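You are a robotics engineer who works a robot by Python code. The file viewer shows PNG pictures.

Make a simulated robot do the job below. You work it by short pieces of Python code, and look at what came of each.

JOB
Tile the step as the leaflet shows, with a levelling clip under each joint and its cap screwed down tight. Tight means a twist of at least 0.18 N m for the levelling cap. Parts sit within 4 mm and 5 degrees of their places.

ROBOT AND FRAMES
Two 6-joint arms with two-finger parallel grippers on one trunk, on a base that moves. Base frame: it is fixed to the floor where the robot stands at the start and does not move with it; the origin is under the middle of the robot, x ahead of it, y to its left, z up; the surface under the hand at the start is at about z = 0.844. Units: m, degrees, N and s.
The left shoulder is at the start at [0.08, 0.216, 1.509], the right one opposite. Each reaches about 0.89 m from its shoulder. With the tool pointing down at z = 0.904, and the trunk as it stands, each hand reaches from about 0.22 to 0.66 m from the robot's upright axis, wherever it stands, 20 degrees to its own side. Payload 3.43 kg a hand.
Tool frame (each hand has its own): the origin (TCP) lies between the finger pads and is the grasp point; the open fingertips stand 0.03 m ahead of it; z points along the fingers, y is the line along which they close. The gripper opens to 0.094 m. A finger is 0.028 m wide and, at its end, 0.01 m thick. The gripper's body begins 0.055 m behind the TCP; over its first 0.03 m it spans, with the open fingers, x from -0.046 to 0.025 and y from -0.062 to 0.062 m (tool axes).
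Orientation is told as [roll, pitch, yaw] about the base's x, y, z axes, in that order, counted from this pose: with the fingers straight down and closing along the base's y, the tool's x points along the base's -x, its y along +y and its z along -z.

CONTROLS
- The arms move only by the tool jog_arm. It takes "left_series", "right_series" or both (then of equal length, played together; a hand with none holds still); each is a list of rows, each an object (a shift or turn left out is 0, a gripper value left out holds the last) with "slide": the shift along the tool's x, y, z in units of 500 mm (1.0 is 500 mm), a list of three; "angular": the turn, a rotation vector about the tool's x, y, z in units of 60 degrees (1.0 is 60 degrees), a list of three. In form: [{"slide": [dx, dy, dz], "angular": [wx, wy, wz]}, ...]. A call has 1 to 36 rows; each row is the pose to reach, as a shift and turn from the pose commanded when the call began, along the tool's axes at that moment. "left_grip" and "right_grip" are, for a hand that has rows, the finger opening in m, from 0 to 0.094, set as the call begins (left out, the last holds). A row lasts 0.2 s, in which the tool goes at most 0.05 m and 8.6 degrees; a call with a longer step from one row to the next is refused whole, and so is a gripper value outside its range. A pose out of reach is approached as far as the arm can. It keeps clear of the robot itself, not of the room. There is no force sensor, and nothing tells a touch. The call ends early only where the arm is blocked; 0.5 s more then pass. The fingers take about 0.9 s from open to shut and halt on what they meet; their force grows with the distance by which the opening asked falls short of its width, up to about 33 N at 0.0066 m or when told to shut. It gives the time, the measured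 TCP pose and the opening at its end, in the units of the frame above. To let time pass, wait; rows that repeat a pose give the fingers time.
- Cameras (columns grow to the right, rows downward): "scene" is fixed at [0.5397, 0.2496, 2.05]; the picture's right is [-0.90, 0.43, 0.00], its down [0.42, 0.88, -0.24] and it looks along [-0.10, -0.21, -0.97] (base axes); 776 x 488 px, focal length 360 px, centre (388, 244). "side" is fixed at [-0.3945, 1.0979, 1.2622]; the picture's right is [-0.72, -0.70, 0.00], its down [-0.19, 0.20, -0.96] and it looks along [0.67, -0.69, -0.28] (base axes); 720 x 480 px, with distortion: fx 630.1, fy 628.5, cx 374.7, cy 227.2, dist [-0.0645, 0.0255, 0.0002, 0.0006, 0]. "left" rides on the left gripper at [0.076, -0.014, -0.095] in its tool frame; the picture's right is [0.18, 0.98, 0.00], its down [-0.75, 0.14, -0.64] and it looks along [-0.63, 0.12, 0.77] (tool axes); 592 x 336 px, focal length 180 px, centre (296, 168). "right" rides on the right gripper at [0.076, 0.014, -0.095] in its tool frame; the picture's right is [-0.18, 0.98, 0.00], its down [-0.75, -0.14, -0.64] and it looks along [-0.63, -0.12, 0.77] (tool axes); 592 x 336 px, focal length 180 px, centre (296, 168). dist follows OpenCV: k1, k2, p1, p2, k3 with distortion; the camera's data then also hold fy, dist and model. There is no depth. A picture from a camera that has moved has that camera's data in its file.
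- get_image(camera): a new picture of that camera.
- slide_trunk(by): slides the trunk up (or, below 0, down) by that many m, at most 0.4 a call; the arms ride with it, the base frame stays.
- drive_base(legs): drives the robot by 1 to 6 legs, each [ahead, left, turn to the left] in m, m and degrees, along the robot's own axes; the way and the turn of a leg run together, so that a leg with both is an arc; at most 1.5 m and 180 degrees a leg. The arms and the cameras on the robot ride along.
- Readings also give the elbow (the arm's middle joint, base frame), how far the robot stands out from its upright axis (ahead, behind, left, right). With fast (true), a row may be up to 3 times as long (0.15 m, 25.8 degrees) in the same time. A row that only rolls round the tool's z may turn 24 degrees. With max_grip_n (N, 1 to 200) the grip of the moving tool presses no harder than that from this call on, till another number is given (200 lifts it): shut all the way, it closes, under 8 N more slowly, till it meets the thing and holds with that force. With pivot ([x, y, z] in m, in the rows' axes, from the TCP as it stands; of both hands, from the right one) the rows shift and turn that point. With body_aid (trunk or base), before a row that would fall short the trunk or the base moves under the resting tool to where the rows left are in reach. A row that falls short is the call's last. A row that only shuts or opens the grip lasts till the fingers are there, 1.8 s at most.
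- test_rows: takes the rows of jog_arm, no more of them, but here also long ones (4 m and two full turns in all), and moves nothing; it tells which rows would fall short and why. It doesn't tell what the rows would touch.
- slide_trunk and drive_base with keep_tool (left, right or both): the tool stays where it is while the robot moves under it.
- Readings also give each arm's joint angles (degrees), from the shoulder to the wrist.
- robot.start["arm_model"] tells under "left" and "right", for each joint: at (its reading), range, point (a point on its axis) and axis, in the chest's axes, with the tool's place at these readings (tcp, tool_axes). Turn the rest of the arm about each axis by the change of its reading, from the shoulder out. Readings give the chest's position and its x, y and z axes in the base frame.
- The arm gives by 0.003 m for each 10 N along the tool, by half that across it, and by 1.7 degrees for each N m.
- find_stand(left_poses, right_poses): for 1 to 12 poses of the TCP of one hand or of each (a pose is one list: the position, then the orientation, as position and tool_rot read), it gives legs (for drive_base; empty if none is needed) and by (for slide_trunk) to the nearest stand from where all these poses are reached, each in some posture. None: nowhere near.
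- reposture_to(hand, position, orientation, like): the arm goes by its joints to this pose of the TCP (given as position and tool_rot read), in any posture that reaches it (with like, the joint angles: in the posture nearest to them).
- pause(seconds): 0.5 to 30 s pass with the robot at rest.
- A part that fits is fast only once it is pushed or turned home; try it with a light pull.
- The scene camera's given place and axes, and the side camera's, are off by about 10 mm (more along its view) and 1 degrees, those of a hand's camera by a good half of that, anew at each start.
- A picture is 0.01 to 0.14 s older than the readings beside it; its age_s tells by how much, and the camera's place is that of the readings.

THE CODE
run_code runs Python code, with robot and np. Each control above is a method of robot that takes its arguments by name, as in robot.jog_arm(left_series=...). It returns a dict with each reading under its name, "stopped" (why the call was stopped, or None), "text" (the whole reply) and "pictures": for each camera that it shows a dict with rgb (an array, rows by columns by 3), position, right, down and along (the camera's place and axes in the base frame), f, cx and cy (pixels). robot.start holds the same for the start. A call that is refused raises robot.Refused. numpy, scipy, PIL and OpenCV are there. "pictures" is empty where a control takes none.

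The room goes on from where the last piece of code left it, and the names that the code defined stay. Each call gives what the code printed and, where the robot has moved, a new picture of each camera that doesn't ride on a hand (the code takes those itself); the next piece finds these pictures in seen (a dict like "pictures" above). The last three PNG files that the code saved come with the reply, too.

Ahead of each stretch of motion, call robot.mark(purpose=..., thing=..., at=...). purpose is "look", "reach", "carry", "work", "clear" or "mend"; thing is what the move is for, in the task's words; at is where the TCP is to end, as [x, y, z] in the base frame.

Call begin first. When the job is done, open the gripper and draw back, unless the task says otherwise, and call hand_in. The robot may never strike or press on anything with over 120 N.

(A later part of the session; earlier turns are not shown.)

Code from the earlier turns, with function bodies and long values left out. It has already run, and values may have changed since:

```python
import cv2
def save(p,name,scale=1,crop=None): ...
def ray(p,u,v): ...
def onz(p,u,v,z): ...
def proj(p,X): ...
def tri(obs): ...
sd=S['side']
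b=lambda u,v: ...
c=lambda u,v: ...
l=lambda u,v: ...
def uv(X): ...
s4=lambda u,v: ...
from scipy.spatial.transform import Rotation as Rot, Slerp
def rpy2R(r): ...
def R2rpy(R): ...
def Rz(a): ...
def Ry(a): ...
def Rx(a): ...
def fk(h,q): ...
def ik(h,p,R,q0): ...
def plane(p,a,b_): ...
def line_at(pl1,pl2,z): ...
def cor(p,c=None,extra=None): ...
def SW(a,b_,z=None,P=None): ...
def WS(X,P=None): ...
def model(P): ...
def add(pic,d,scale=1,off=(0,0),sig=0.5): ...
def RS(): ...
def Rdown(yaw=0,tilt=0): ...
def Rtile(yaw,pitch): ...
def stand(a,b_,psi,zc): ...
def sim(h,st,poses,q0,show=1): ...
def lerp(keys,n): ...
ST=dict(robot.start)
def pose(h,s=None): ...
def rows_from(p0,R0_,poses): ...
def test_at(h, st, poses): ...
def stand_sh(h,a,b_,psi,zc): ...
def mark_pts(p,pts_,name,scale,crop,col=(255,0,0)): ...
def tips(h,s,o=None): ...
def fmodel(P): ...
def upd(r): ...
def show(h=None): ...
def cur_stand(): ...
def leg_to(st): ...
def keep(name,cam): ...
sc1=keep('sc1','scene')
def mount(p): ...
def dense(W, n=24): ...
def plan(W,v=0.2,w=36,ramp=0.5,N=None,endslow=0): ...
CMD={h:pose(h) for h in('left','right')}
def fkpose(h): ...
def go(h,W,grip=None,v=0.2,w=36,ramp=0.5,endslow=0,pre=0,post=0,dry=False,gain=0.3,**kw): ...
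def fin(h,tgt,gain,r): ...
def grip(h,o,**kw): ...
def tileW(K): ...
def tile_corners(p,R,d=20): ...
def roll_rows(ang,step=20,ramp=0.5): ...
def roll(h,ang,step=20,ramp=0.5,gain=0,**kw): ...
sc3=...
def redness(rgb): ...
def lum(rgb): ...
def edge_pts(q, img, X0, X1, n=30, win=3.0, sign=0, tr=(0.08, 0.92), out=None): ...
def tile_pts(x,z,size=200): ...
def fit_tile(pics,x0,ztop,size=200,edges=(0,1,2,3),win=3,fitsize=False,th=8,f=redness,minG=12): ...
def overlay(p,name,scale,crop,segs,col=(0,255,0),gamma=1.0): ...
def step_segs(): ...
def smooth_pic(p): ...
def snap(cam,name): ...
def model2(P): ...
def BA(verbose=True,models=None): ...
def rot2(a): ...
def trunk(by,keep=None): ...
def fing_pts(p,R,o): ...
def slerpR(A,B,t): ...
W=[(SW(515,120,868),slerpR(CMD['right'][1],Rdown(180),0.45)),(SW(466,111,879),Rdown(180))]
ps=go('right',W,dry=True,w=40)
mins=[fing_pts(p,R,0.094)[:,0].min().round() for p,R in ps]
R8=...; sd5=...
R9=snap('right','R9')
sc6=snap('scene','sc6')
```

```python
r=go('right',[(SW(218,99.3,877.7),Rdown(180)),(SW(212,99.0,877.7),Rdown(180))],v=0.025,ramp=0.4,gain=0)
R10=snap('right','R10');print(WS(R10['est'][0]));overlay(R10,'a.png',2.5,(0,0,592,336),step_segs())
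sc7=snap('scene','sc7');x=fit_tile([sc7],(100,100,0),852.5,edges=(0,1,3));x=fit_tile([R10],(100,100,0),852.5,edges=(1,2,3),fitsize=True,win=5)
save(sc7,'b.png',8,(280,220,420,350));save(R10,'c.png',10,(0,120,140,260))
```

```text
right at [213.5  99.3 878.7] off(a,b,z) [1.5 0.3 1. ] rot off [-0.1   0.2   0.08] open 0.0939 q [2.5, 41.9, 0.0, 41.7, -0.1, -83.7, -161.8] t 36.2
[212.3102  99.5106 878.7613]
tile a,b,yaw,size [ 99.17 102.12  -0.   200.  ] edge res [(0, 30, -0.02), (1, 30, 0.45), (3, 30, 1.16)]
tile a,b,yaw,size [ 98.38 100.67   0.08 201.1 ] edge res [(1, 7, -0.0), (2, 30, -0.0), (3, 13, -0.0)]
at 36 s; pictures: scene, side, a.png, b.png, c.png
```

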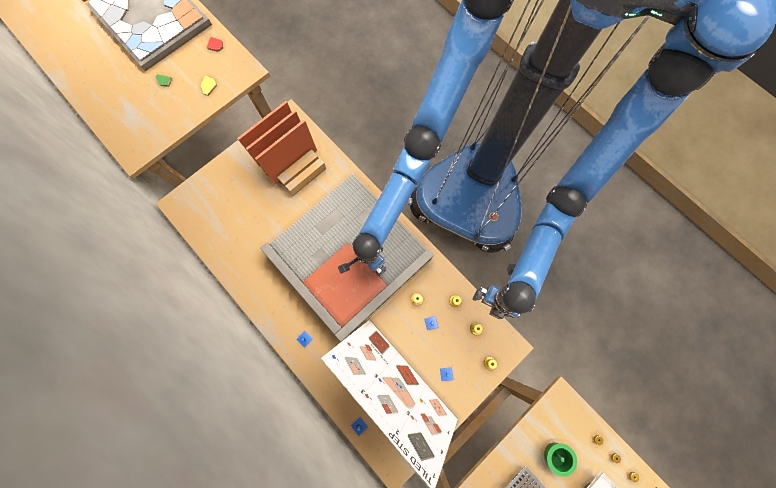

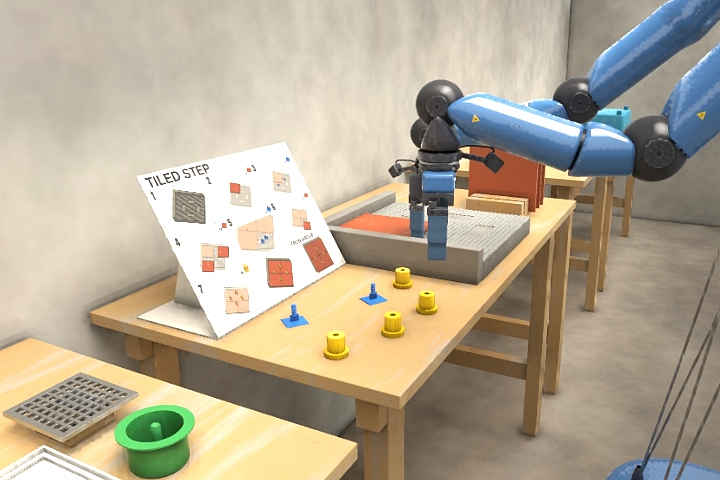

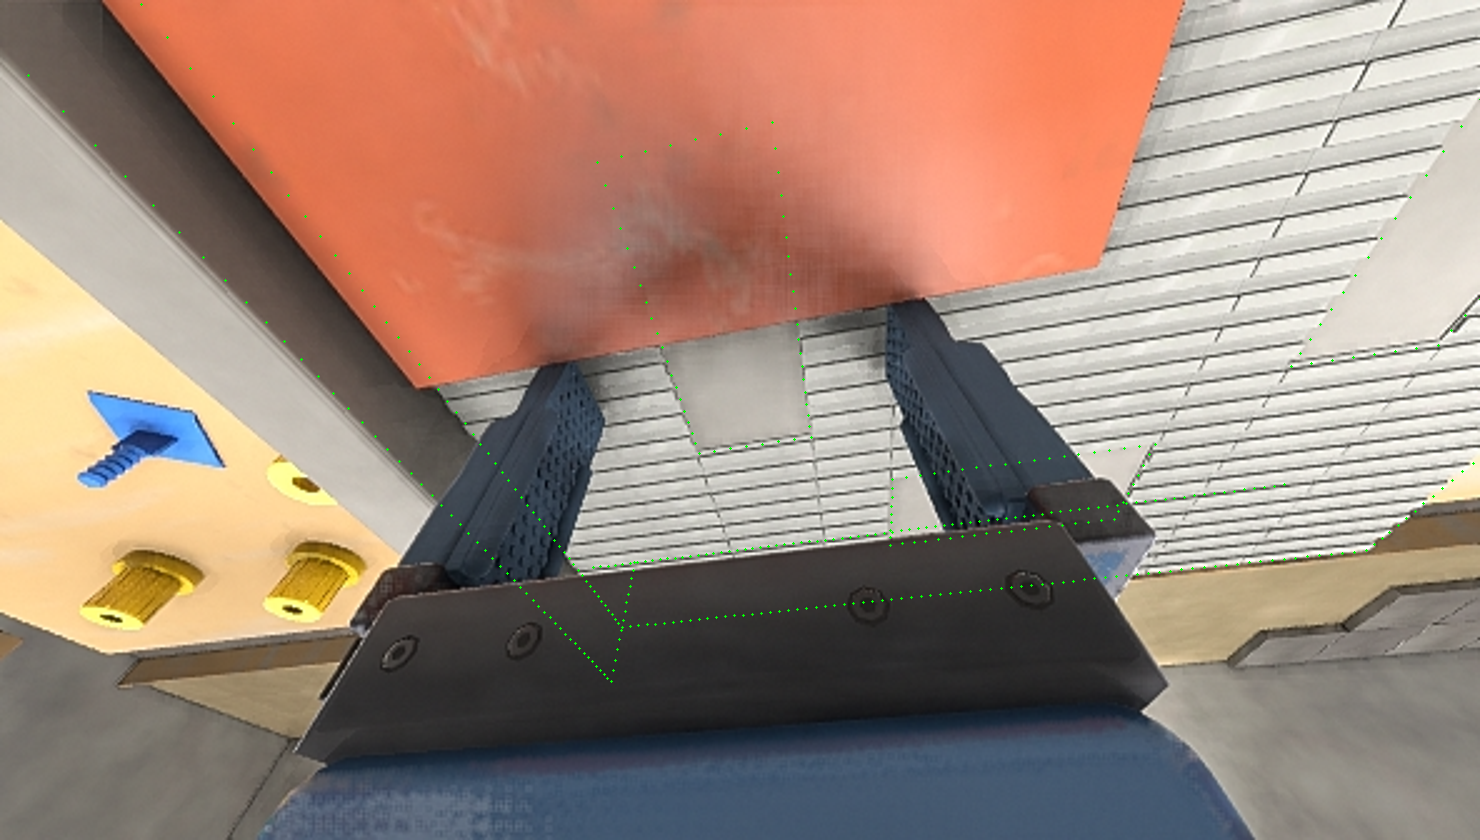

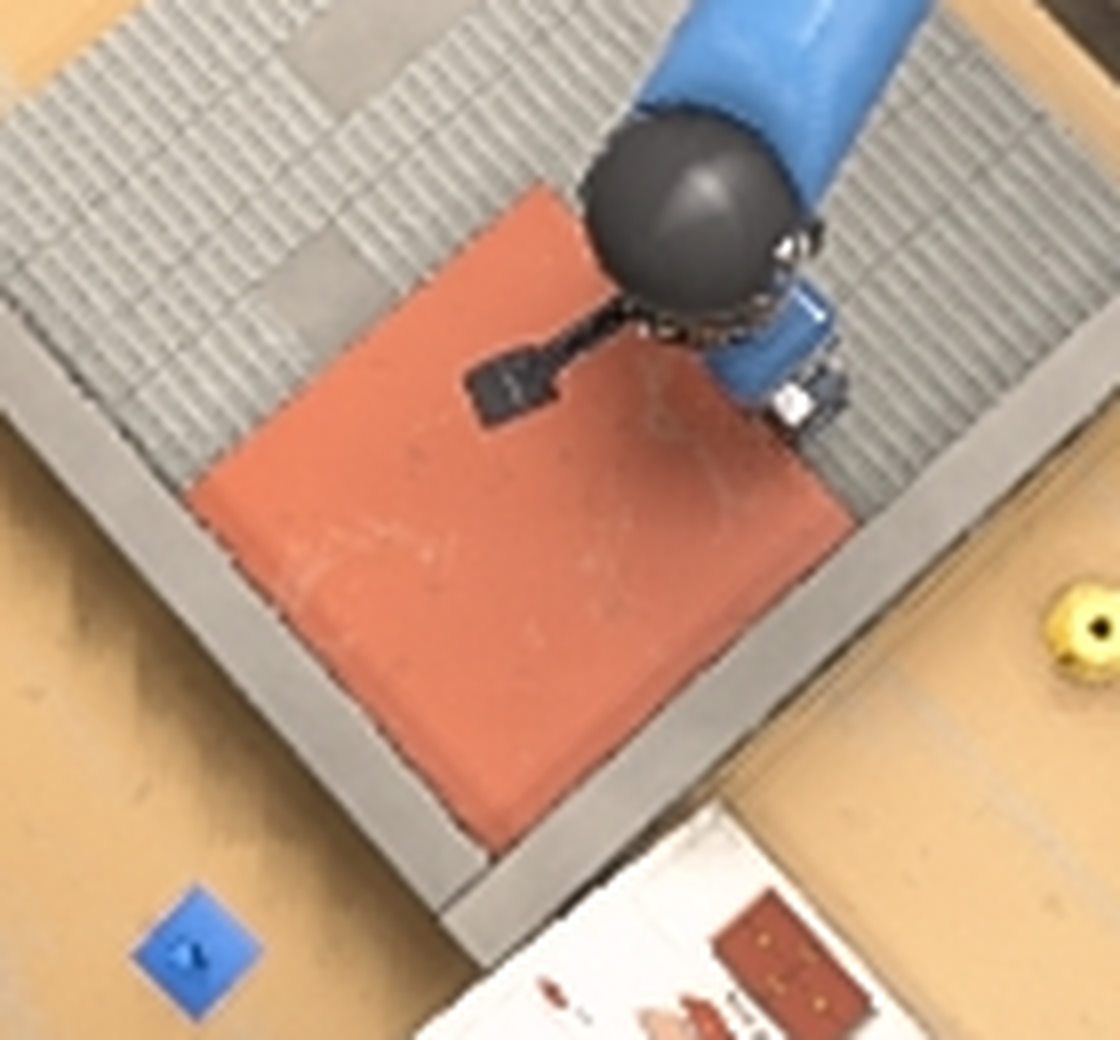

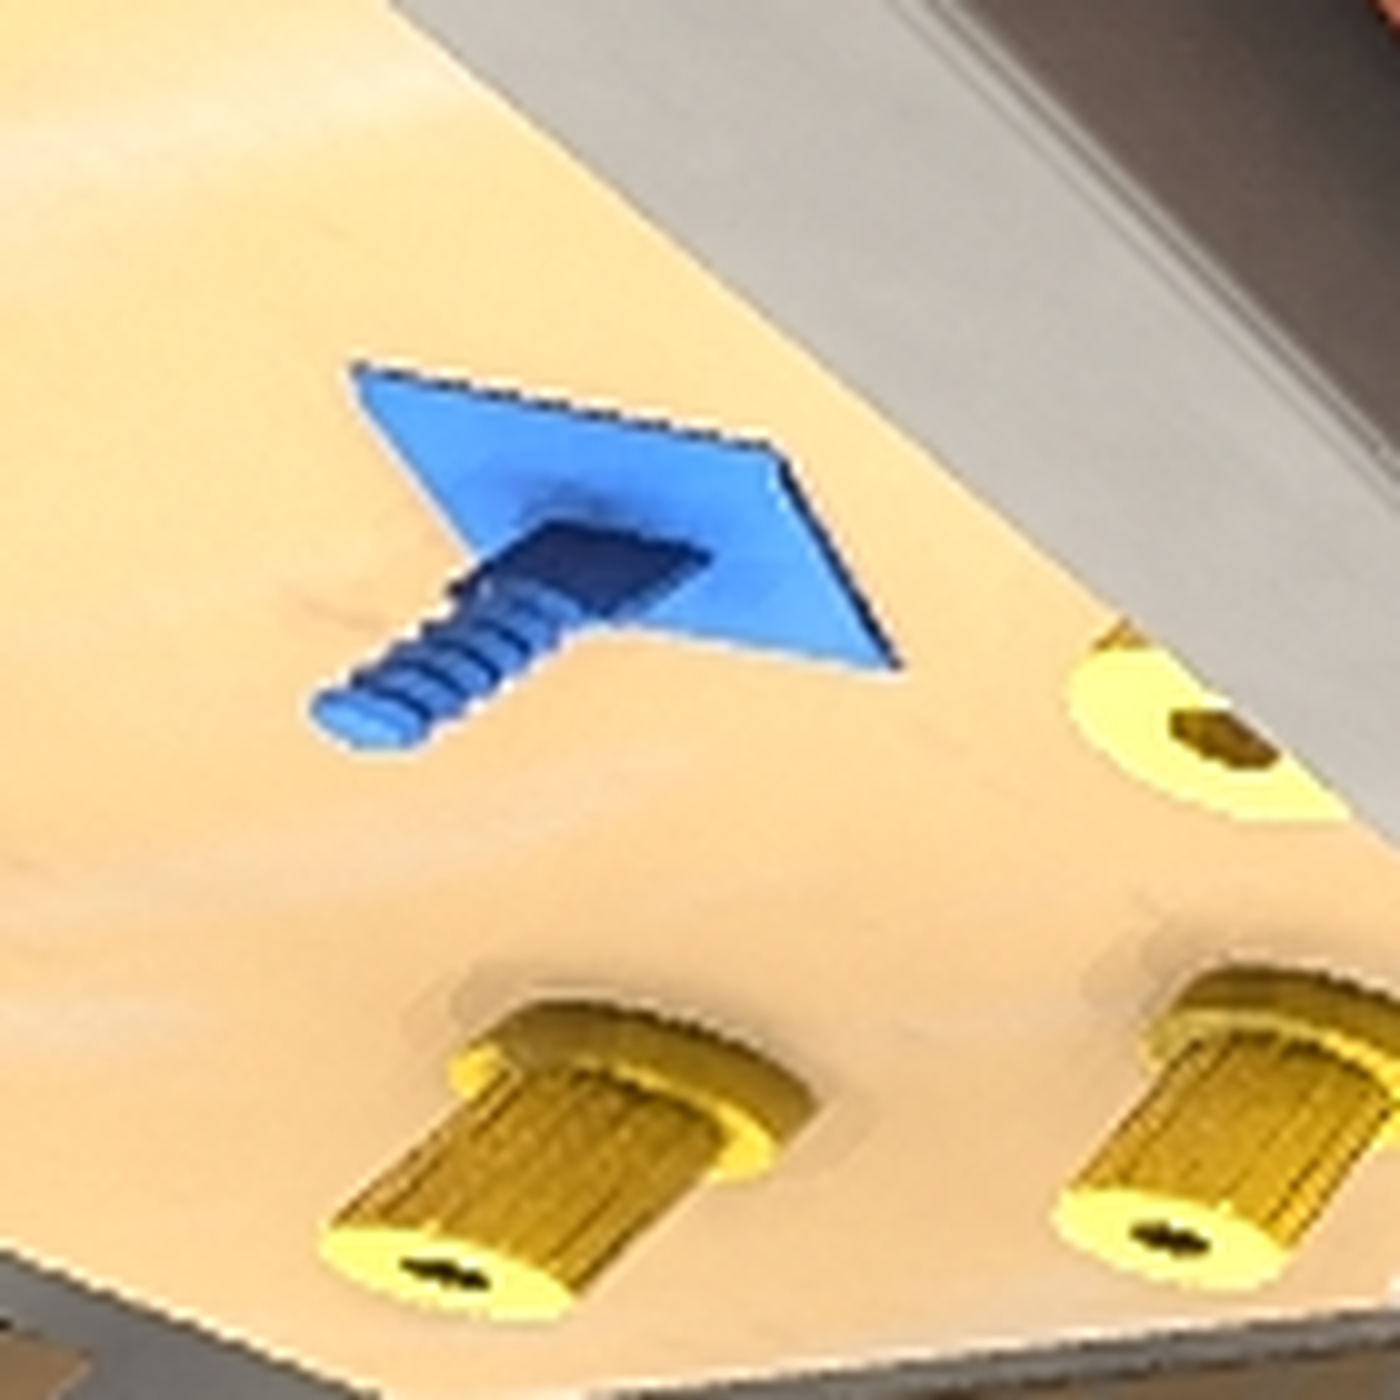

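```python
U=stand_sh('right',730,230,-35,1435);print(WS(U[0]),WS(U[0]+U[1]@[.0796,.2156,0]))
for br in(556,648):
    K=[(251,br,980,0,0),(251,br,1045,0,0),(290,br-90,1035,-35,22),(360,380,960,-75,58),(405,315,880,-90,88),(405,315,850,-90,90),(480,315,850,-90,90)]
    ps=[(SW(*k[:3]),Rtile(*k[3:])) for k in lerp(K,3)]
    ps+=[(SW(500,315,865),slerpR(Rtile(-90,90),Rdown(0),t)) for t in(.25,.5,.75)]+[(SW(466,315,878),Rdown(0)),(SW(214,305,878),Rdown(0))]
    print(br,test_at('right',U,ps));sim('right',U,ps,[7,30,0,70,0,-100,0],3)
ps=[(SW(*k[:3]),Rdown(k[3])) for k in[(225,-187,940,0),(225,-187,848,0),(230,-15,935,0),(232,100,890,0),(148,-338,935,0),(148,-338,848,0),(100,232,890,-90),(232,303,890,0),(303,232,890,-90),(245,-96,850,0),(245,-96,940,0),(337,-190,940,0),(337,-190,850,0),(323,-301,850,0),(277,-409,850,0)]]
print(test_at('left',U,ps));sim('left',U,ps,[0,30,0,70,0,-100,0]);
```

```text
[ 671.5414    7.7341 1435.    ] [ 482.6738 -123.2184 1435.    ]
556 right hand would fall short: row 19, 20, 21, 22, 23, 24 (row 19: the arm would meet the robot's body; short by 0.009 m and 0.0 degrees; another posture of the arm reaches the last pose; with body_aid the robot looks for a place from which the rows are in reach)
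0 [251. 556. 980.] [ -1.  40.  58.   0. -98. -34.] err 0.0 elb [ 0.34 -0.21  1.18] wr [ 0.66 -0.21  1.19]
3 [ 251.  556. 1045.] [  -1.   41.   67.    0. -108.  -34.] err 0.0 elb [ 0.35 -0.21  1.19] wr [ 0.66 -0.21  1.25]
6 [ 290.  466. 1035.] [   2.   26.   89.   24. -114.    8.] err 0.0 elb [ 0.27 -0.22  1.13] wr [ 0.58 -0.23  1.23]
9 [360. 380. 960.] [  9. -12. 108.  52. -68.  23.] err 0.0 elb [ 0.04 -0.21  1.07] wr [ 0.36 -0.26  1.07]
12 [405. 315. 880.] [  0. -22.  81. 125. -45. -46.] err 0.0 elb [-0.02 -0.22  1.09] wr [ 0.23 -0.22  0.89]
15 [405. 315. 850.] [  0. -18.  69. 132. -51. -55.] err 0.0 elb [ 0.   -0.22  1.08] wr [ 0.23 -0.22  0.85]
18 [480. 315. 850.] [ 27. -24.  72. 110. -70. -45.] err 0.0 elb [-0.02 -0.16  1.09] wr [ 0.17 -0.26  0.85]
21 [500. 315. 865.] [  5. -23. 113.  24. -85. -23.] err 0.0 elb [-0.03 -0.21  1.09] wr [ 0.29 -0.23  1.05]
23 [214. 305. 878.] [-27.  29.  59.   0. -87.  -8.] err 0.0 elb [ 0.26 -0.12  1.13] wr [0.55 0.02 1.08]
648 right hand would fall short: row 19, 20, 21, 22, 23, 24 (row 19: the arm would meet the robot's body; short by 0.009 m and 0.0 degrees; another posture of the arm reaches the last pose; with body_aid the robot looks for a place from which the rows are in reach)
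0 [251. 648. 980.] [  6.  60.  18.   0. -78. -41.] err 0.0 elb [ 0.41 -0.25  1.29] wr [ 0.71 -0.28  1.19]
3 [ 251.  648. 1045.] [  6.  54.  42.   0. -96. -41.] err 0.0 elb [ 0.39 -0.25  1.25] wr [ 0.71 -0.28  1.25]
6 [ 290.  558. 1035.] [  10.   36.   72.   23. -110.   -2.] err 0.0 elb [ 0.32 -0.26  1.16] wr [ 0.63 -0.31  1.23]
9 [360. 380. 960.] [  9. -12. 108.  52. -68.  23.] err 0.0 elb [ 0.04 -0.21  1.07] wr [ 0.36 -0.26  1.07]
12 [405. 315. 880.] [  0. -22.  81. 125. -45. -46.] err 0.0 elb [-0.02 -0.22  1.09] wr [ 0.23 -0.22  0.89]
15 [405. 315. 850.] [  0. -18.  69. 132. -51. -55.] err 0.0 elb [ 0.   -0.22  1.08] wr [ 0.23 -0.22  0.85]
18 [480. 315. 850.] [ 27. -24.  72. 110. -70. -45.] err 0.0 elb [-0.02 -0.16  1.09] wr [ 0.17 -0.26  0.85]
21 [500. 315. 865.] [  5. -23. 113.  24. -85. -23.] err 0.0 elb [-0.03 -0.21  1.09] wr [ 0.29 -0.23  1.05]
23 [214. 305. 878.] [-27.  29.  59.   0. -87.  -8.] err 0.0 elb [ 0.26 -0.12  1.13] wr [0.55 0.02 1.08]
left hand would fall short: row 2, 3, 4, 5, 11, 12, 13, 14, 15 (row 2: the arm would meet the robot's body; short by 0.089 m and 0.0 degrees; another posture of the arm reaches the last pose; with body_aid the robot looks for a place from which the rows are in reach)
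0 [ 225. -187.  940.] [  49.  -13.  123.   -0. -110.  -14.] err 0.0 elb [0.05 0.18 1.07] wr [0.25 0.42 1.15]
1 [ 225. -187.  848.] [ 49. -14. 107.  -0. -93. -14.] err 0.0 elb [0.04 0.18 1.07] wr [0.25 0.42 1.05]
2 [230. -15. 935.] [  12.  -12.  121.   -0. -109.   23.] err 0.0 elb [0.04 0.21 1.07] wr [0.35 0.27 1.14]
3 [232. 100. 890.] [  -7.   -3.  104.   -0. -101.   42.] err 0.0 elb [0.1  0.21 1.07] wr [0.41 0.18 1.1 ]
4 [ 148. -338.  935.] [  68.    7.  100.   -0. -107.  -33.] err 0.0 elb [0.11 0.29 1.08] wr [0.23 0.58 1.14]
5 [ 148. -338.  848.] [ 68.   7.  85.  -0. -92. -33.] err 0.0 elb [0.11 0.29 1.08] wr [0.23 0.58 1.05]
6 [100. 232. 890.] [ -8.  28.  61.  -0. -90. -47.] err 0.0 elb [0.28 0.19 1.13] wr [0.6  0.14 1.1 ]
7 [232. 303. 890.] [-25.  23.  70.   0. -93.  60.] err 0.0 elb [0.24 0.14 1.12] wr [0.53 0.01 1.1 ]
8 [303. 232. 890.] [-28.   7.  93.   0. -99. -27.] err 0.0 elb [0.15 0.18 1.08] wr [0.43 0.03 1.1 ]
9 [245. -96. 850.] [ 28. -18. 111.  -0. -92.   7.] err 0.0 elb [0.01 0.18 1.08] wr [0.29 0.33 1.06]
10 [245. -96. 940.] [  28.  -17.  126.   -0. -109.    7.] err 0.0 elb [0.02 0.18 1.08] wr [0.29 0.33 1.15]
11 [ 337. -190.  940.] [  60.  -31.  135.   -0. -104.  -25.] err 0.0 elb [0.   0.08 1.11] wr [0.16 0.35 1.15]
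12 [ 337. -190.  850.] [ 60. -31. 119.  -0. -88. -25.] err 0.0 elb [0.   0.08 1.11] wr [0.16 0.35 1.06]
13 [ 323. -301.  850.] [ 83. -18. 111.  -0. -92. -48.] err 0.0 elb [0.07 0.14 1.08] wr [0.11 0.45 1.06]
14 [ 277. -409.  850.] [ 89.  -1.  94.  -0. -94. -54.] err 0.0 elb [0.08 0.25 1.07] wr [0.08 0.57 1.06]
at 36 s; pictures: scene, side
```

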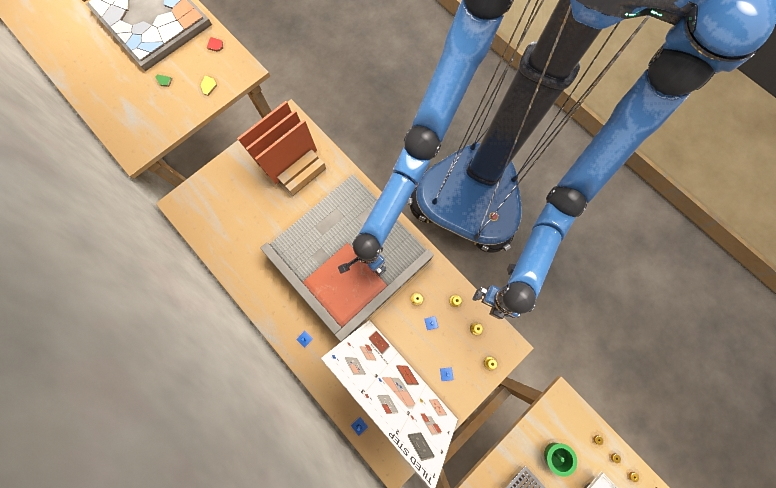

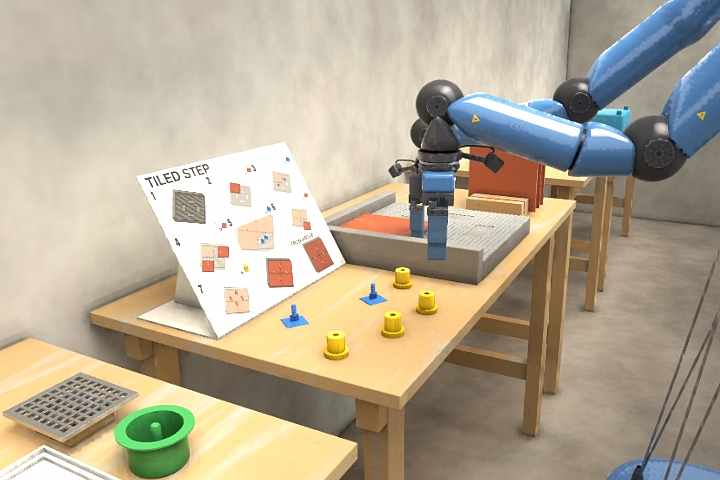

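```python
def quick(h,ax,psi,zc,P,Z):
    # ax (a,b) arrays; P step-frame TCP, Z tool dir in (far,left,up); returns margins
    s=1 if h=='left' else -1;c,sn=np.cos(np.radians(psi)),np.sin(np.radians(psi))
    f=ax[0]-P[0]-205*Z[0];l_=ax[1]-P[1]-205*Z[1];z=P[2]-205*Z[2]-zc
    x_=c*f+sn*l_-79.6;y_=-sn*f+c*l_-s*215.6;r=np.hypot(x_,y_);d=np.hypot(r,z);az=np.arctan2(y_,x_)
    dd=np.clip(d,100,683);al=np.arccos((364**2+dd**2-319.7**2)/(2*364*dd));be=np.arccos((319.7**2+dd**2-364**2)/(2*319.7*dd))
    sl=np.arctan2(z,r);er=364*np.cos(sl-al);fo=sl+be+np.radians(6.6)
    ed=np.hypot(79.6+er*np.cos(az),s*215.6+er*np.sin(az))
    zx=c*Z[0]+sn*Z[1];zy=-sn*Z[0]+c*Z[1];zr=zx*np.cos(az)+zy*np.sin(az);zl=-zx*np.sin(az)+zy*np.cos(az)
    j6=np.degrees(np.arccos(zr*np.cos(fo)+Z[2]*np.sin(fo)));j5=np.degrees(np.arctan2(np.abs(zl),zr*np.sin(fo)-Z[2]*np.cos(fo)))
    wd=np.hypot(x_+79.6,y_+s*215.6)
    return np.minimum.reduce([(680-d)/1.0,(115-j6)*3,(164-j5),(ed-195),(105-np.abs(np.degrees(az)))*3,wd-220])
DN=(0,0,-1);FW=(1,0,0)
Rset=lambda brs:[((251,br,z),DN) for br in brs for z in(982,1045)]+[((405,315,850),FW),((478,315,850),FW),((466,315,878),DN),((214,305,878),DN),((335,440,900),DN),((303,214,878),DN)]
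Lset=[((225,-187,930),DN),((225,-187,848),DN),((230,-15,932),DN),((232,100,890),DN),((148,-338,848),DN),((100,232,888),DN)]
def best(sets,n=5,amin=600):
    A,B,PS=np.meshgrid(np.arange(amin,900,10),np.arange(-150,300,10),np.arange(-60,20,5),indexing='ij');ZS=np.arange(1300,1509,16)
    tot=None;zs=[]
    for group in sets:
        M=np.array([np.minimum.reduce([quick(h,(A,B),PS,zc,P,Z) for h,st_ in group for P,Z in st_]) for zc in ZS]);zs.append(ZS[M.argmax(0)]);m=M.max(0)
        tot=m if tot is None else np.minimum(tot,m)
    for i in np.argsort(-tot.ravel())[:n]: print(A.ravel()[i],B.ravel()[i],PS.ravel()[i],[z.ravel()[i] for z in zs],tot.ravel()[i].round(1))
best([[('right',Rset((556,601))),('left',Lset)]]);print()
best([[('right',Rset((556,601)))],[('left',Lset)]])
```

```text
700 30 -35 [np.int64(1428)] 14.5
700 40 -35 [np.int64(1428)] 14.4
710 40 -35 [np.int64(1428)] 13.0
730 30 -30 [np.int64(1428)] 13.0
710 40 -30 [np.int64(1428)] 12.4

710 30 -35 [np.int64(1412), np.int64(1460)] 16.7
730 30 -30 [np.int64(1412), np.int64(1428)] 16.2
700 30 -35 [np.int64(1412), np.int64(1460)] 16.1
720 40 -35 [np.int64(1396), np.int64(1460)] 16.0
730 40 -35 [np.int64(1380), np.int64(1444)] 15.1
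at 36 s; pictures: none, as the robot has not moved
```

```python
U=stand(718,32,-32,1428)
for br in(601,):
    K=[(251,br,980,0,0),(251,br,1045,0,0),(290,br-90,1035,-35,22),(360,380,960,-75,58),(405,315,880,-90,88),(405,315,850,-90,90),(478,315,850,-90,90)]
    ps=[(SW(*k[:3]),Rtile(*k[3:])) for k in lerp(K,3)]
    ps+=[(SW(490,315,865),slerpR(Rtile(-90,90),Rdown(0),t)) for t in(.25,.5,.75)]+[(SW(466,315,878),Rdown(0)),(SW(214,305,878),Rdown(0)),(SW(335,440,878),Rdown(90)),(SW(303,214,878),Rdown(90))]
    print(br,test_at('right',U,ps));sim('right',U,ps,[7,30,0,70,0,-100,0],3)
ps=[(SW(*k[:3]),Rdown(k[3])) for k in[(225,-187,930,0),(225,-187,848,0),(230,-15,932,0),(232,100,890,0),(148,-338,935,0),(148,-338,848,0),(100,232,890,-90)]]
print(test_at('left',U,ps));sim('left',U,ps,[0,30,0,70,0,-100,0]);
# clip orientations from the scene picture
def blue(rgb):
    a=rgb.astype(float);return a[...,2]-a[...,0]
def fit_clip(pics,x0,z,size=40,win=2.5,fitsize=False,edges=(0,1,2,3)):
    return fit_tile(pics,x0,z,size=size,th=1.0,f=blue,win=win,fitsize=fitsize,minG=25,edges=edges)
for nm,c0 in(('A',(225.5,-187)),('B',(148,-338)),('C',(-123,62)),('D',(-168,-266))):
    q=cor(sc1);u,v=proj(q,SW(*c0,802));u,v=int(u),int(v);m=blue(sc1['rgb'])[v-14:v+14,u-14:u+14]>10
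    vv,uu=np.nonzero(m);Pp=np.array([WS(onz(q,u-14+i+.5,v-14+j+.5,.802))[:2] for i,j in zip(uu,vv)],np.float32)
    rc=cv2.minAreaRect(Pp);print(nm,np.round(rc[0],1),np.round(rc[1],1),round(rc[2],1));fit_clip([sc0_ for sc0_ in(sc1,sc3,sc7)],(*rc[0],rc[2]),802,fitsize=True)
```

```text
601 every row is in reach
0 [251. 601. 980.] [  2.  50.  40.   0. -90. -34.] err 0.0 elb [ 0.38 -0.23  1.22] wr [ 0.7  -0.24  1.19]
3 [ 251.  601. 1045.] [   2.   50.   52.    0. -102.  -34.] err 0.0 elb [ 0.38 -0.23  1.22] wr [ 0.7  -0.24  1.25]
6 [ 290.  511. 1035.] [   4.   32.   79.   24. -110.    7.] err 0.0 elb [ 0.3  -0.23  1.14] wr [ 0.61 -0.26  1.23]
9 [360. 380. 960.] [  3. -10. 108.  48. -62.  30.] err 0.0 elb [ 0.05 -0.21  1.07] wr [ 0.37 -0.23  1.07]
12 [405. 315. 880.] [-12. -21.  81. 141. -34. -57.] err 0.0 elb [-0.01 -0.23  1.08] wr [ 0.24 -0.18  0.89]
15 [405. 315. 850.] [-12. -16.  70. 148. -41. -65.] err 0.0 elb [ 0.01 -0.23  1.07] wr [ 0.24 -0.18  0.85]
18 [478. 315. 850.] [  3. -25.  74. 132. -51. -56.] err 0.0 elb [-0.04 -0.21  1.08] wr [ 0.18 -0.22  0.85]
21 [490. 315. 865.] [ -4. -19. 112.  22. -82. -11.] err 0.0 elb [-0.01 -0.22  1.07] wr [ 0.31 -0.2   1.05]
24 [335. 440. 878.] [  -9.   18.   76.    0.  -94. -113.] err 0.0 elb [ 0.23 -0.19  1.1 ] wr [ 0.54 -0.14  1.08]
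25 [303. 214. 878.] [-37.  17.  77.   0. -95. -85.] err 0.0 elb [ 0.19 -0.13  1.09] wr [0.45 0.07 1.08]
every row is in reach
0 [ 225. -187.  930.] [  46.   -4.  114.   -0. -109.  -14.] err 0.0 elb [0.09 0.22 1.06] wr [0.3  0.45 1.14]
1 [ 225. -187.  848.] [ 46.  -6. 100.  -0. -95. -14.] err 0.0 elb [0.08 0.22 1.06] wr [0.3  0.45 1.05]
2 [230. -15. 932.] [  15.   -4.  114.   -0. -110.   17.] err 0.0 elb [0.09 0.22 1.06] wr [0.39 0.3  1.14]
3 [232. 100. 890.] [  -2.    2.   99.   -0. -102.   34.] err 0.0 elb [0.13 0.21 1.07] wr [0.45 0.2  1.1 ]
4 [ 148. -338.  935.] [  63.   16.   90.   -0. -106.  -31.] err 0.0 elb [0.14 0.34 1.09] wr [0.29 0.62 1.14]
5 [ 148. -338.  848.] [ 63.  16.  75.  -0. -90. -31.] err 0.0 elb [0.14 0.33 1.09] wr [0.29 0.62 1.05]
6 [100. 232. 890.] [ -6.  35.  51.  -0. -86. -52.] err 0.0 elb [0.32 0.19 1.15] wr [0.63 0.16 1.1 ]
A [ 225.4 -186.6] [39.  38.6] 60.4
tile a,b,yaw,size [ 225.79 -186.94   60.93   39.98] edge res [(0, 90, -0.05), (1, 90, 0.04), (2, 90, -0.05), (3, 90, 0.01)]
B [ 148.7 -337.8] [39.5 39. ] 53.4
tile a,b,yaw,size [ 148.77 -337.77   52.47   39.68] edge res [(0, 90, -0.07), (1, 90, 0.09), (2, 90, 0.01), (3, 90, -0.02)]
C [-121.5   61.6] [39.1 38.1] 3.1
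tile a,b,yaw,size [-121.4    62.25    4.67   39.47] edge res [(0, 90, 0.04), (1, 90, -0.05), (2, 90, 0.03), (3, 90, -0.05)]
D [-164.4 -261.7] [38.3 38.9] 0.5
tile a,b,yaw,size [-164.37 -261.2    -1.74   39.8 ] edge res [(0, 90, 0.05), (1, 90, -0.05), (2, 90, 0.05), (3, 90, -0.05)]
at 36 s; pictures: scene, side
```

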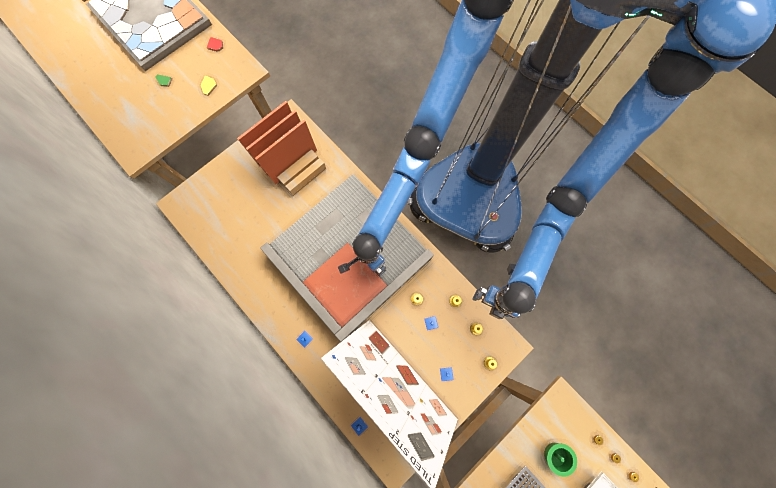

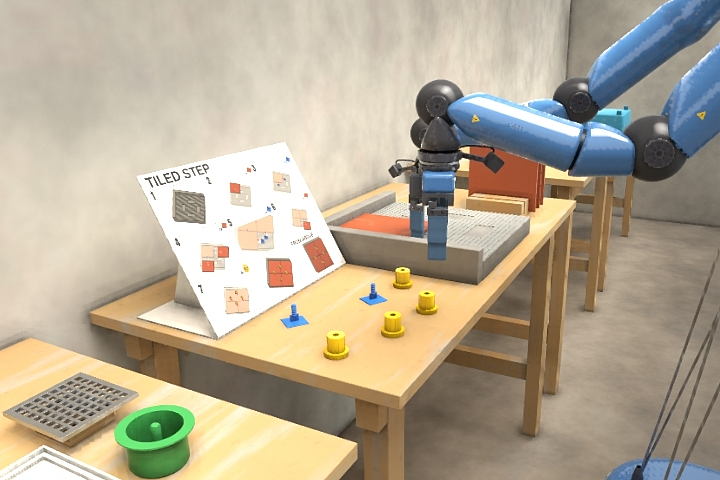

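```python
robot.mark(purpose='clear',thing='tile',at=SW(290,440,955).tolist())
r=go('right',[(SW(226,101,885),Rdown(180),(0.5,0.3)),(SW(255,220,940),Rdown(135)),(SW(290,440,955),Rdown(70))],grip=0.036,v=0.2,w=40,gain=0.4)
def drive(st,keep=None):
    c0,R0_=cur_stand();lg=leg_to(st);print('leg',lg)
    r=upd(robot.drive_base(legs=[lg],**({'keep_tool':keep} if keep else {})))
    for h in('left','right'): CMD[h]=pose(h)
    show();return r
robot.mark(purpose='reach',thing='levelling clip',at=SW(225.6,-187,848).tolist())
trunk(0.027)
r=drive(U,'right')
L2=snap('left','L2');R11=snap('right','R11');overlay(L2,'a.png',2.5,(0,0,592,336),step_segs());overlay(R11,'b.png',2.5,(0,0,592,336),step_segs());
for h,p in(('left',L2),('right',R11)): CMD[h]=p['est']
```

```text
right at [289.6 441.3 954.6] off(a,b,z) [-0.4  1.3 -0.4] rot off [-0.22 -0.03 -0.12] open 0.0358 q [39.4, 25.4, 0.0, 84.0, -0.1, -109.3, -88.8] t 40.1
trunk 1.4006 -> 1.4253 [-0.759, 0.081]
leg [0.1941, 0.0975, -52.6]
left [ 107.8  236.7 1001.4] rpy(step) [  0.1    0.   -32.72] open 0.0941 q [-6.2, 34.1, 0.0, 73.4, 0.0, -107.5, 6.1]
right [293.9 447.4 981. ] rpy(step) [ 0.    0.1  69.48] open 0.0358 q [-10.8, 27.0, 0.0, 81.6, -0.2, -108.6, -91.4]
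chest [ 718.1   32.1 1426.3] psi -32.6 t 49.1
at 49 s; pictures: scene, side, a.png, b.png
```

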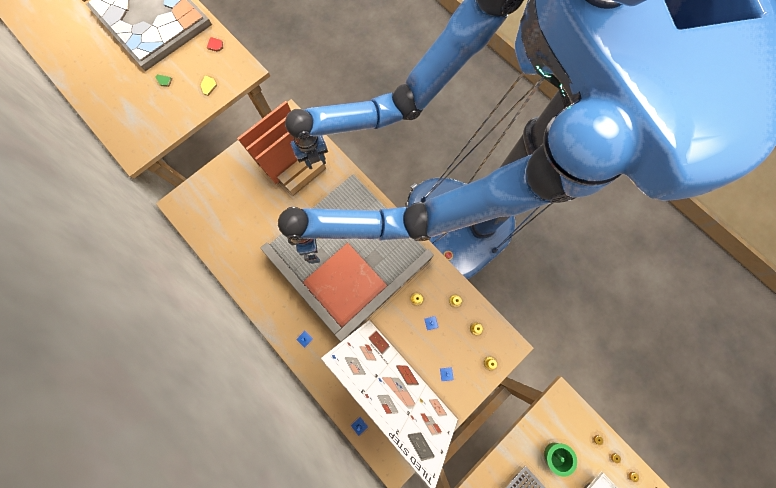

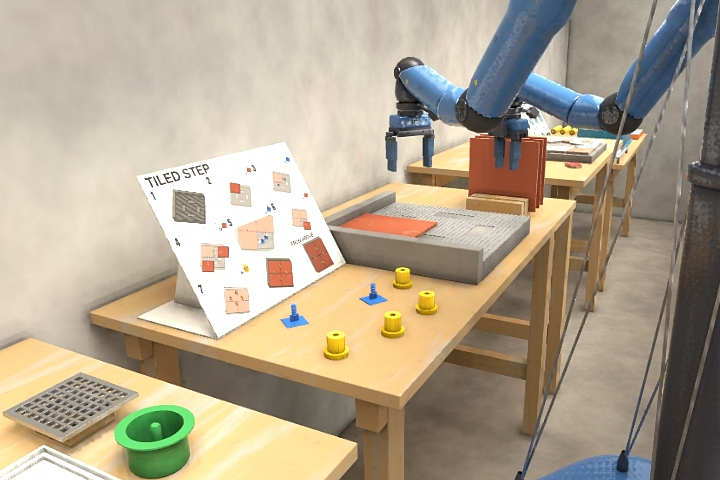

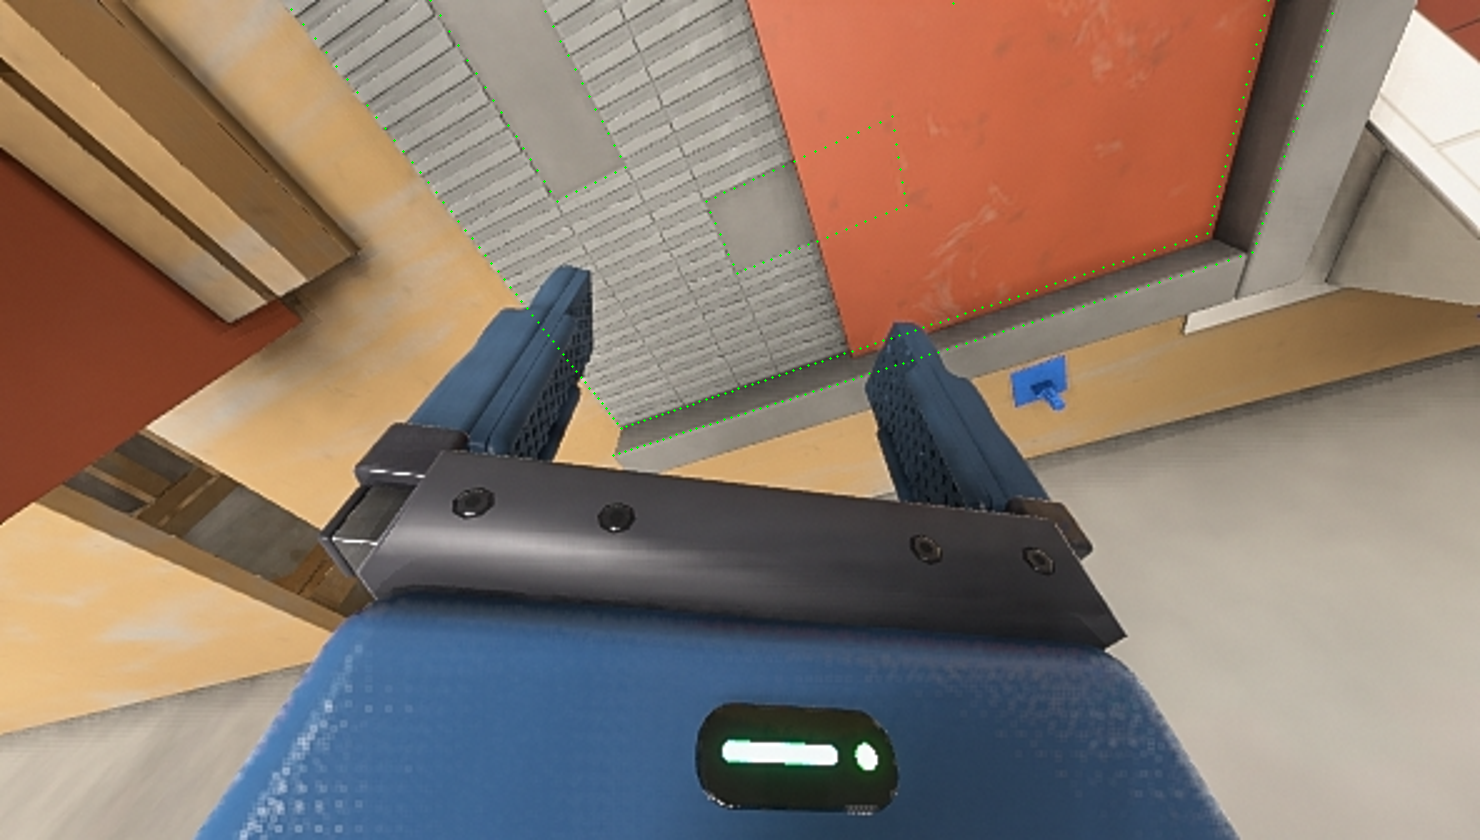

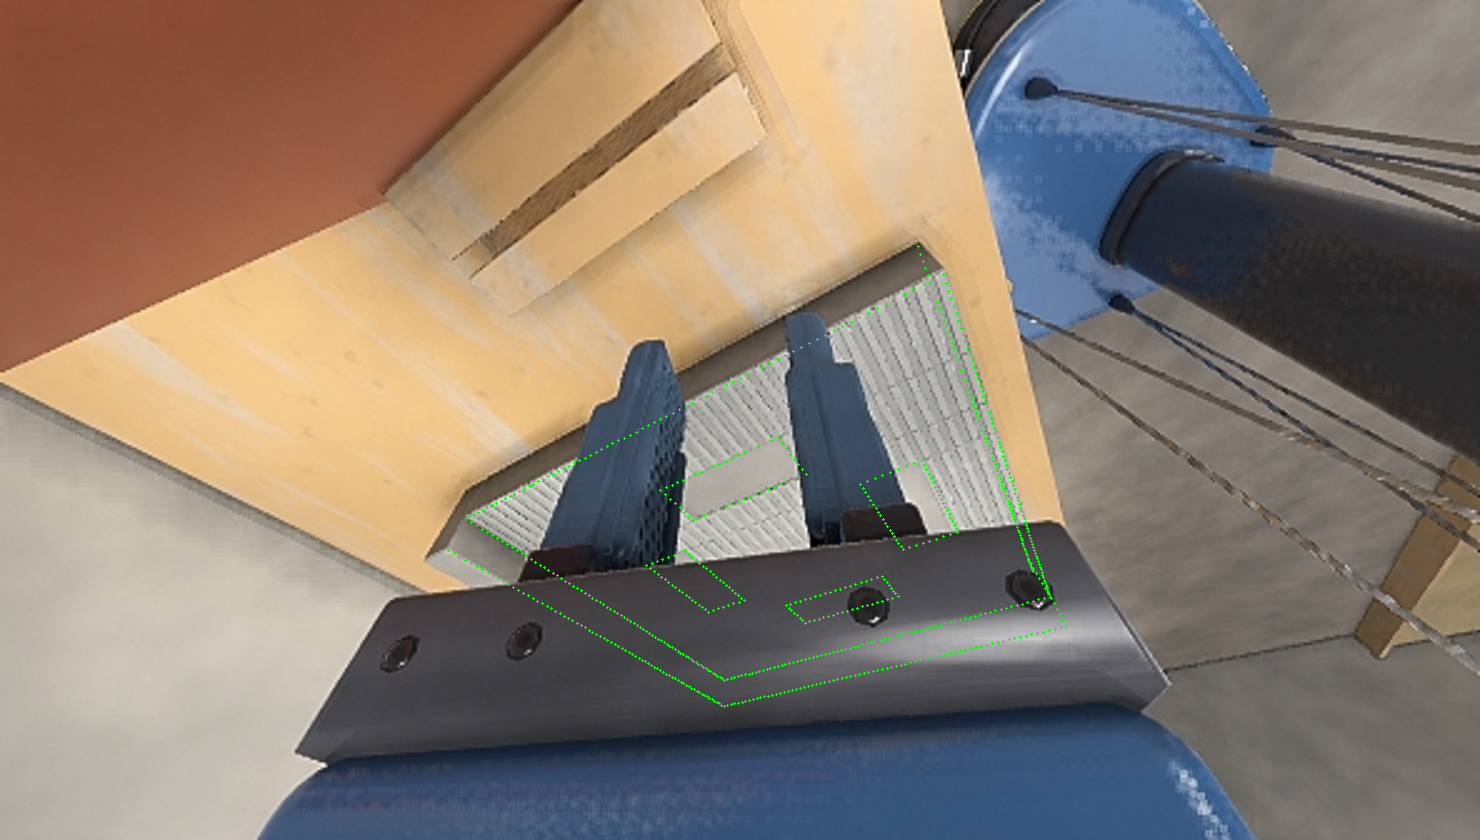

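```python
fit_tile([L2],(100,100,0),852.5,edges=(0,1,3),fitsize=True,win=4)
def ang(p,uv0,uv1,z):
    A_=WS(onz(cor(p),*uv0,z/1000));B_=WS(onz(cor(p),*uv1,z/1000));d=B_-A_;return ((np.degrees(np.arctan2(d[1],d[0]))+90)%180-90).round(1),np.linalg.norm(d).round(1),((A_+B_)/2).round(1)
r10=lambda u,v:(u/10,120+v/10);s8=lambda u,v:(260+u/8,260+v/8)
print('A edge',ang(R10,r10(355,372),r10(775,452),802.5),'blade',ang(R10,r10(548,522),r10(714,552),802.5))
print('A side',ang(sd,s8(880,362),s8(1020,320),802),'B side',ang(sd,s8(222,545),s8(390,510),802))
for z in(800,802,804): fit_clip([R10],(225.7,-187,61),z,fitsize=True,win=5)
def on_vert(p,u,v,ab):
    o,d=ray(cor(p),u,v);X=SW(*ab,0);t=((X-o)[:2]@d[:2])/(d[:2]@d[:2]);return WS(o+d*t).round(1)
print('post top',on_vert(R10,*r10(368,722),(225.7,-187)),on_vert(sd,*s8(903,188),(225.7,-187)),'blade top',on_vert(sd,*s8(905,268),(225.7,-187)),'base',on_vert(sd,*s8(906,312),(225.7,-187)))
print('B post top',on_vert(sd,*s8(268,355),(148.7,-338)),'blade top',on_vert(sd,*s8(274,447),(148.7,-338)),'base',on_vert(sd,*s8(277,493),(148.7,-338)))
print('cap4 top',on_vert(sd,*s8(607,596),(276.9,-409.3)),'widths',[round(w/8/630*np.linalg.norm(SW(276.9,-409.3,820)-sd['position'])*1000,1) for w in(148,206,46)])
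```

```text
tile a,b,yaw,size [ 99.87 102.54   0.07 198.18] edge res [(0, 26, 0.02), (1, 30, -0.01), (3, 15, 0.01)]
A edge (np.float64(61.6), np.float64(39.7), array([ 209. , -177.5,  802.5])) blade (np.float64(61.6), np.float64(16.7), array([ 226.1, -189.5,  802.5]))
A side (np.float64(64.2), np.float64(41.2), array([ 242.9, -198.2,  802. ])) B side (np.float64(54.2), np.float64(38.5), array([ 165.6, -352.2,  802. ]))
tile a,b,yaw,size [ 227.19 -193.23   61.52   40.59] edge res [(0, 26, -0.36), (1, 30, 0.35), (2, 30, -0.36), (3, 28, 0.65)]
tile a,b,yaw,size [ 226.11 -189.56   61.55   40.06] edge res [(0, 26, -0.36), (1, 30, 0.34), (2, 30, -0.35), (3, 28, 0.65)]
tile a,b,yaw,size [ 225.03 -185.91   61.55   39.57] edge res [(0, 26, -0.36), (1, 30, 0.34), (2, 30, -0.35), (3, 28, 0.64)]
post top [ 225.9 -187.   833.5] [ 225.  -187.4  833.7] blade top [ 225.2 -187.3  813.3] base [ 225.3 -187.2  802. ]
B post top [ 147.9 -338.6  833.9] blade top [ 148.1 -338.4  812. ] base [ 148.2 -338.4  801. ]
cap4 top [ 276.8 -409.4  834. ] widths [np.float64(29.5), np.float64(41.1), np.float64(9.2)]
at 49 s; pictures: none, as the robot has not moved
```

```python
W=[(SW(185,10,948),Rdown(20)),(SW(222,-160,925),Rdown(55),(0.4,0.5)),(SW(225.7,-187.2,882),Rdown(61.3))]
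ps=go('left',W,dry=True,v=0.22,w=40);Q=sim('left',cur_stand(),ps,ST['left_joint angles'],0);print(Q[:,5].min())
r=go('left',W,grip=0.03,v=0.22,w=40,gain=0.4)
L3=snap('left','L3');print(WS(L3['est'][0]));save(L3,'a.png',2.5);save(L3,'b.png',10,(230,60,370,190))
for z in(801,802.5,804): fit_clip([L3],(225.7,-187,61),z,fitsize=True,win=5)
```

```text
15 rows every row is in reach
-113.09443700742088
left at [ 224.6 -185.9  880.5] off(a,b,z) [-1.1  1.3 -1.5] rot off [0.14 0.04 0.08] open 0.0301 q [46.8, -5.6, 0.0, 106.7, -0.1, -101.1, 47.0] t 52.6
[ 224.5658 -186.1826  881.0809]
tile a,b,yaw,size [ 224.95 -189.07   61.13   39.69] edge res [(0, 30, -0.19), (1, 30, 0.19), (2, 30, -0.12), (3, 30, 0.06)]
tile a,b,yaw,size [ 225.14 -188.45   61.15   39.36] edge res [(0, 30, -0.13), (1, 30, 0.18), (2, 30, -0.12), (3, 30, 0.06)]
tile a,b,yaw,size [ 225.33 -187.83   61.13   39.03] edge res [(0, 30, -0.13), (1, 30, 0.18), (2, 30, -0.11), (3, 30, 0.06)]
at 53 s; pictures: scene, side, a.png, b.png
```

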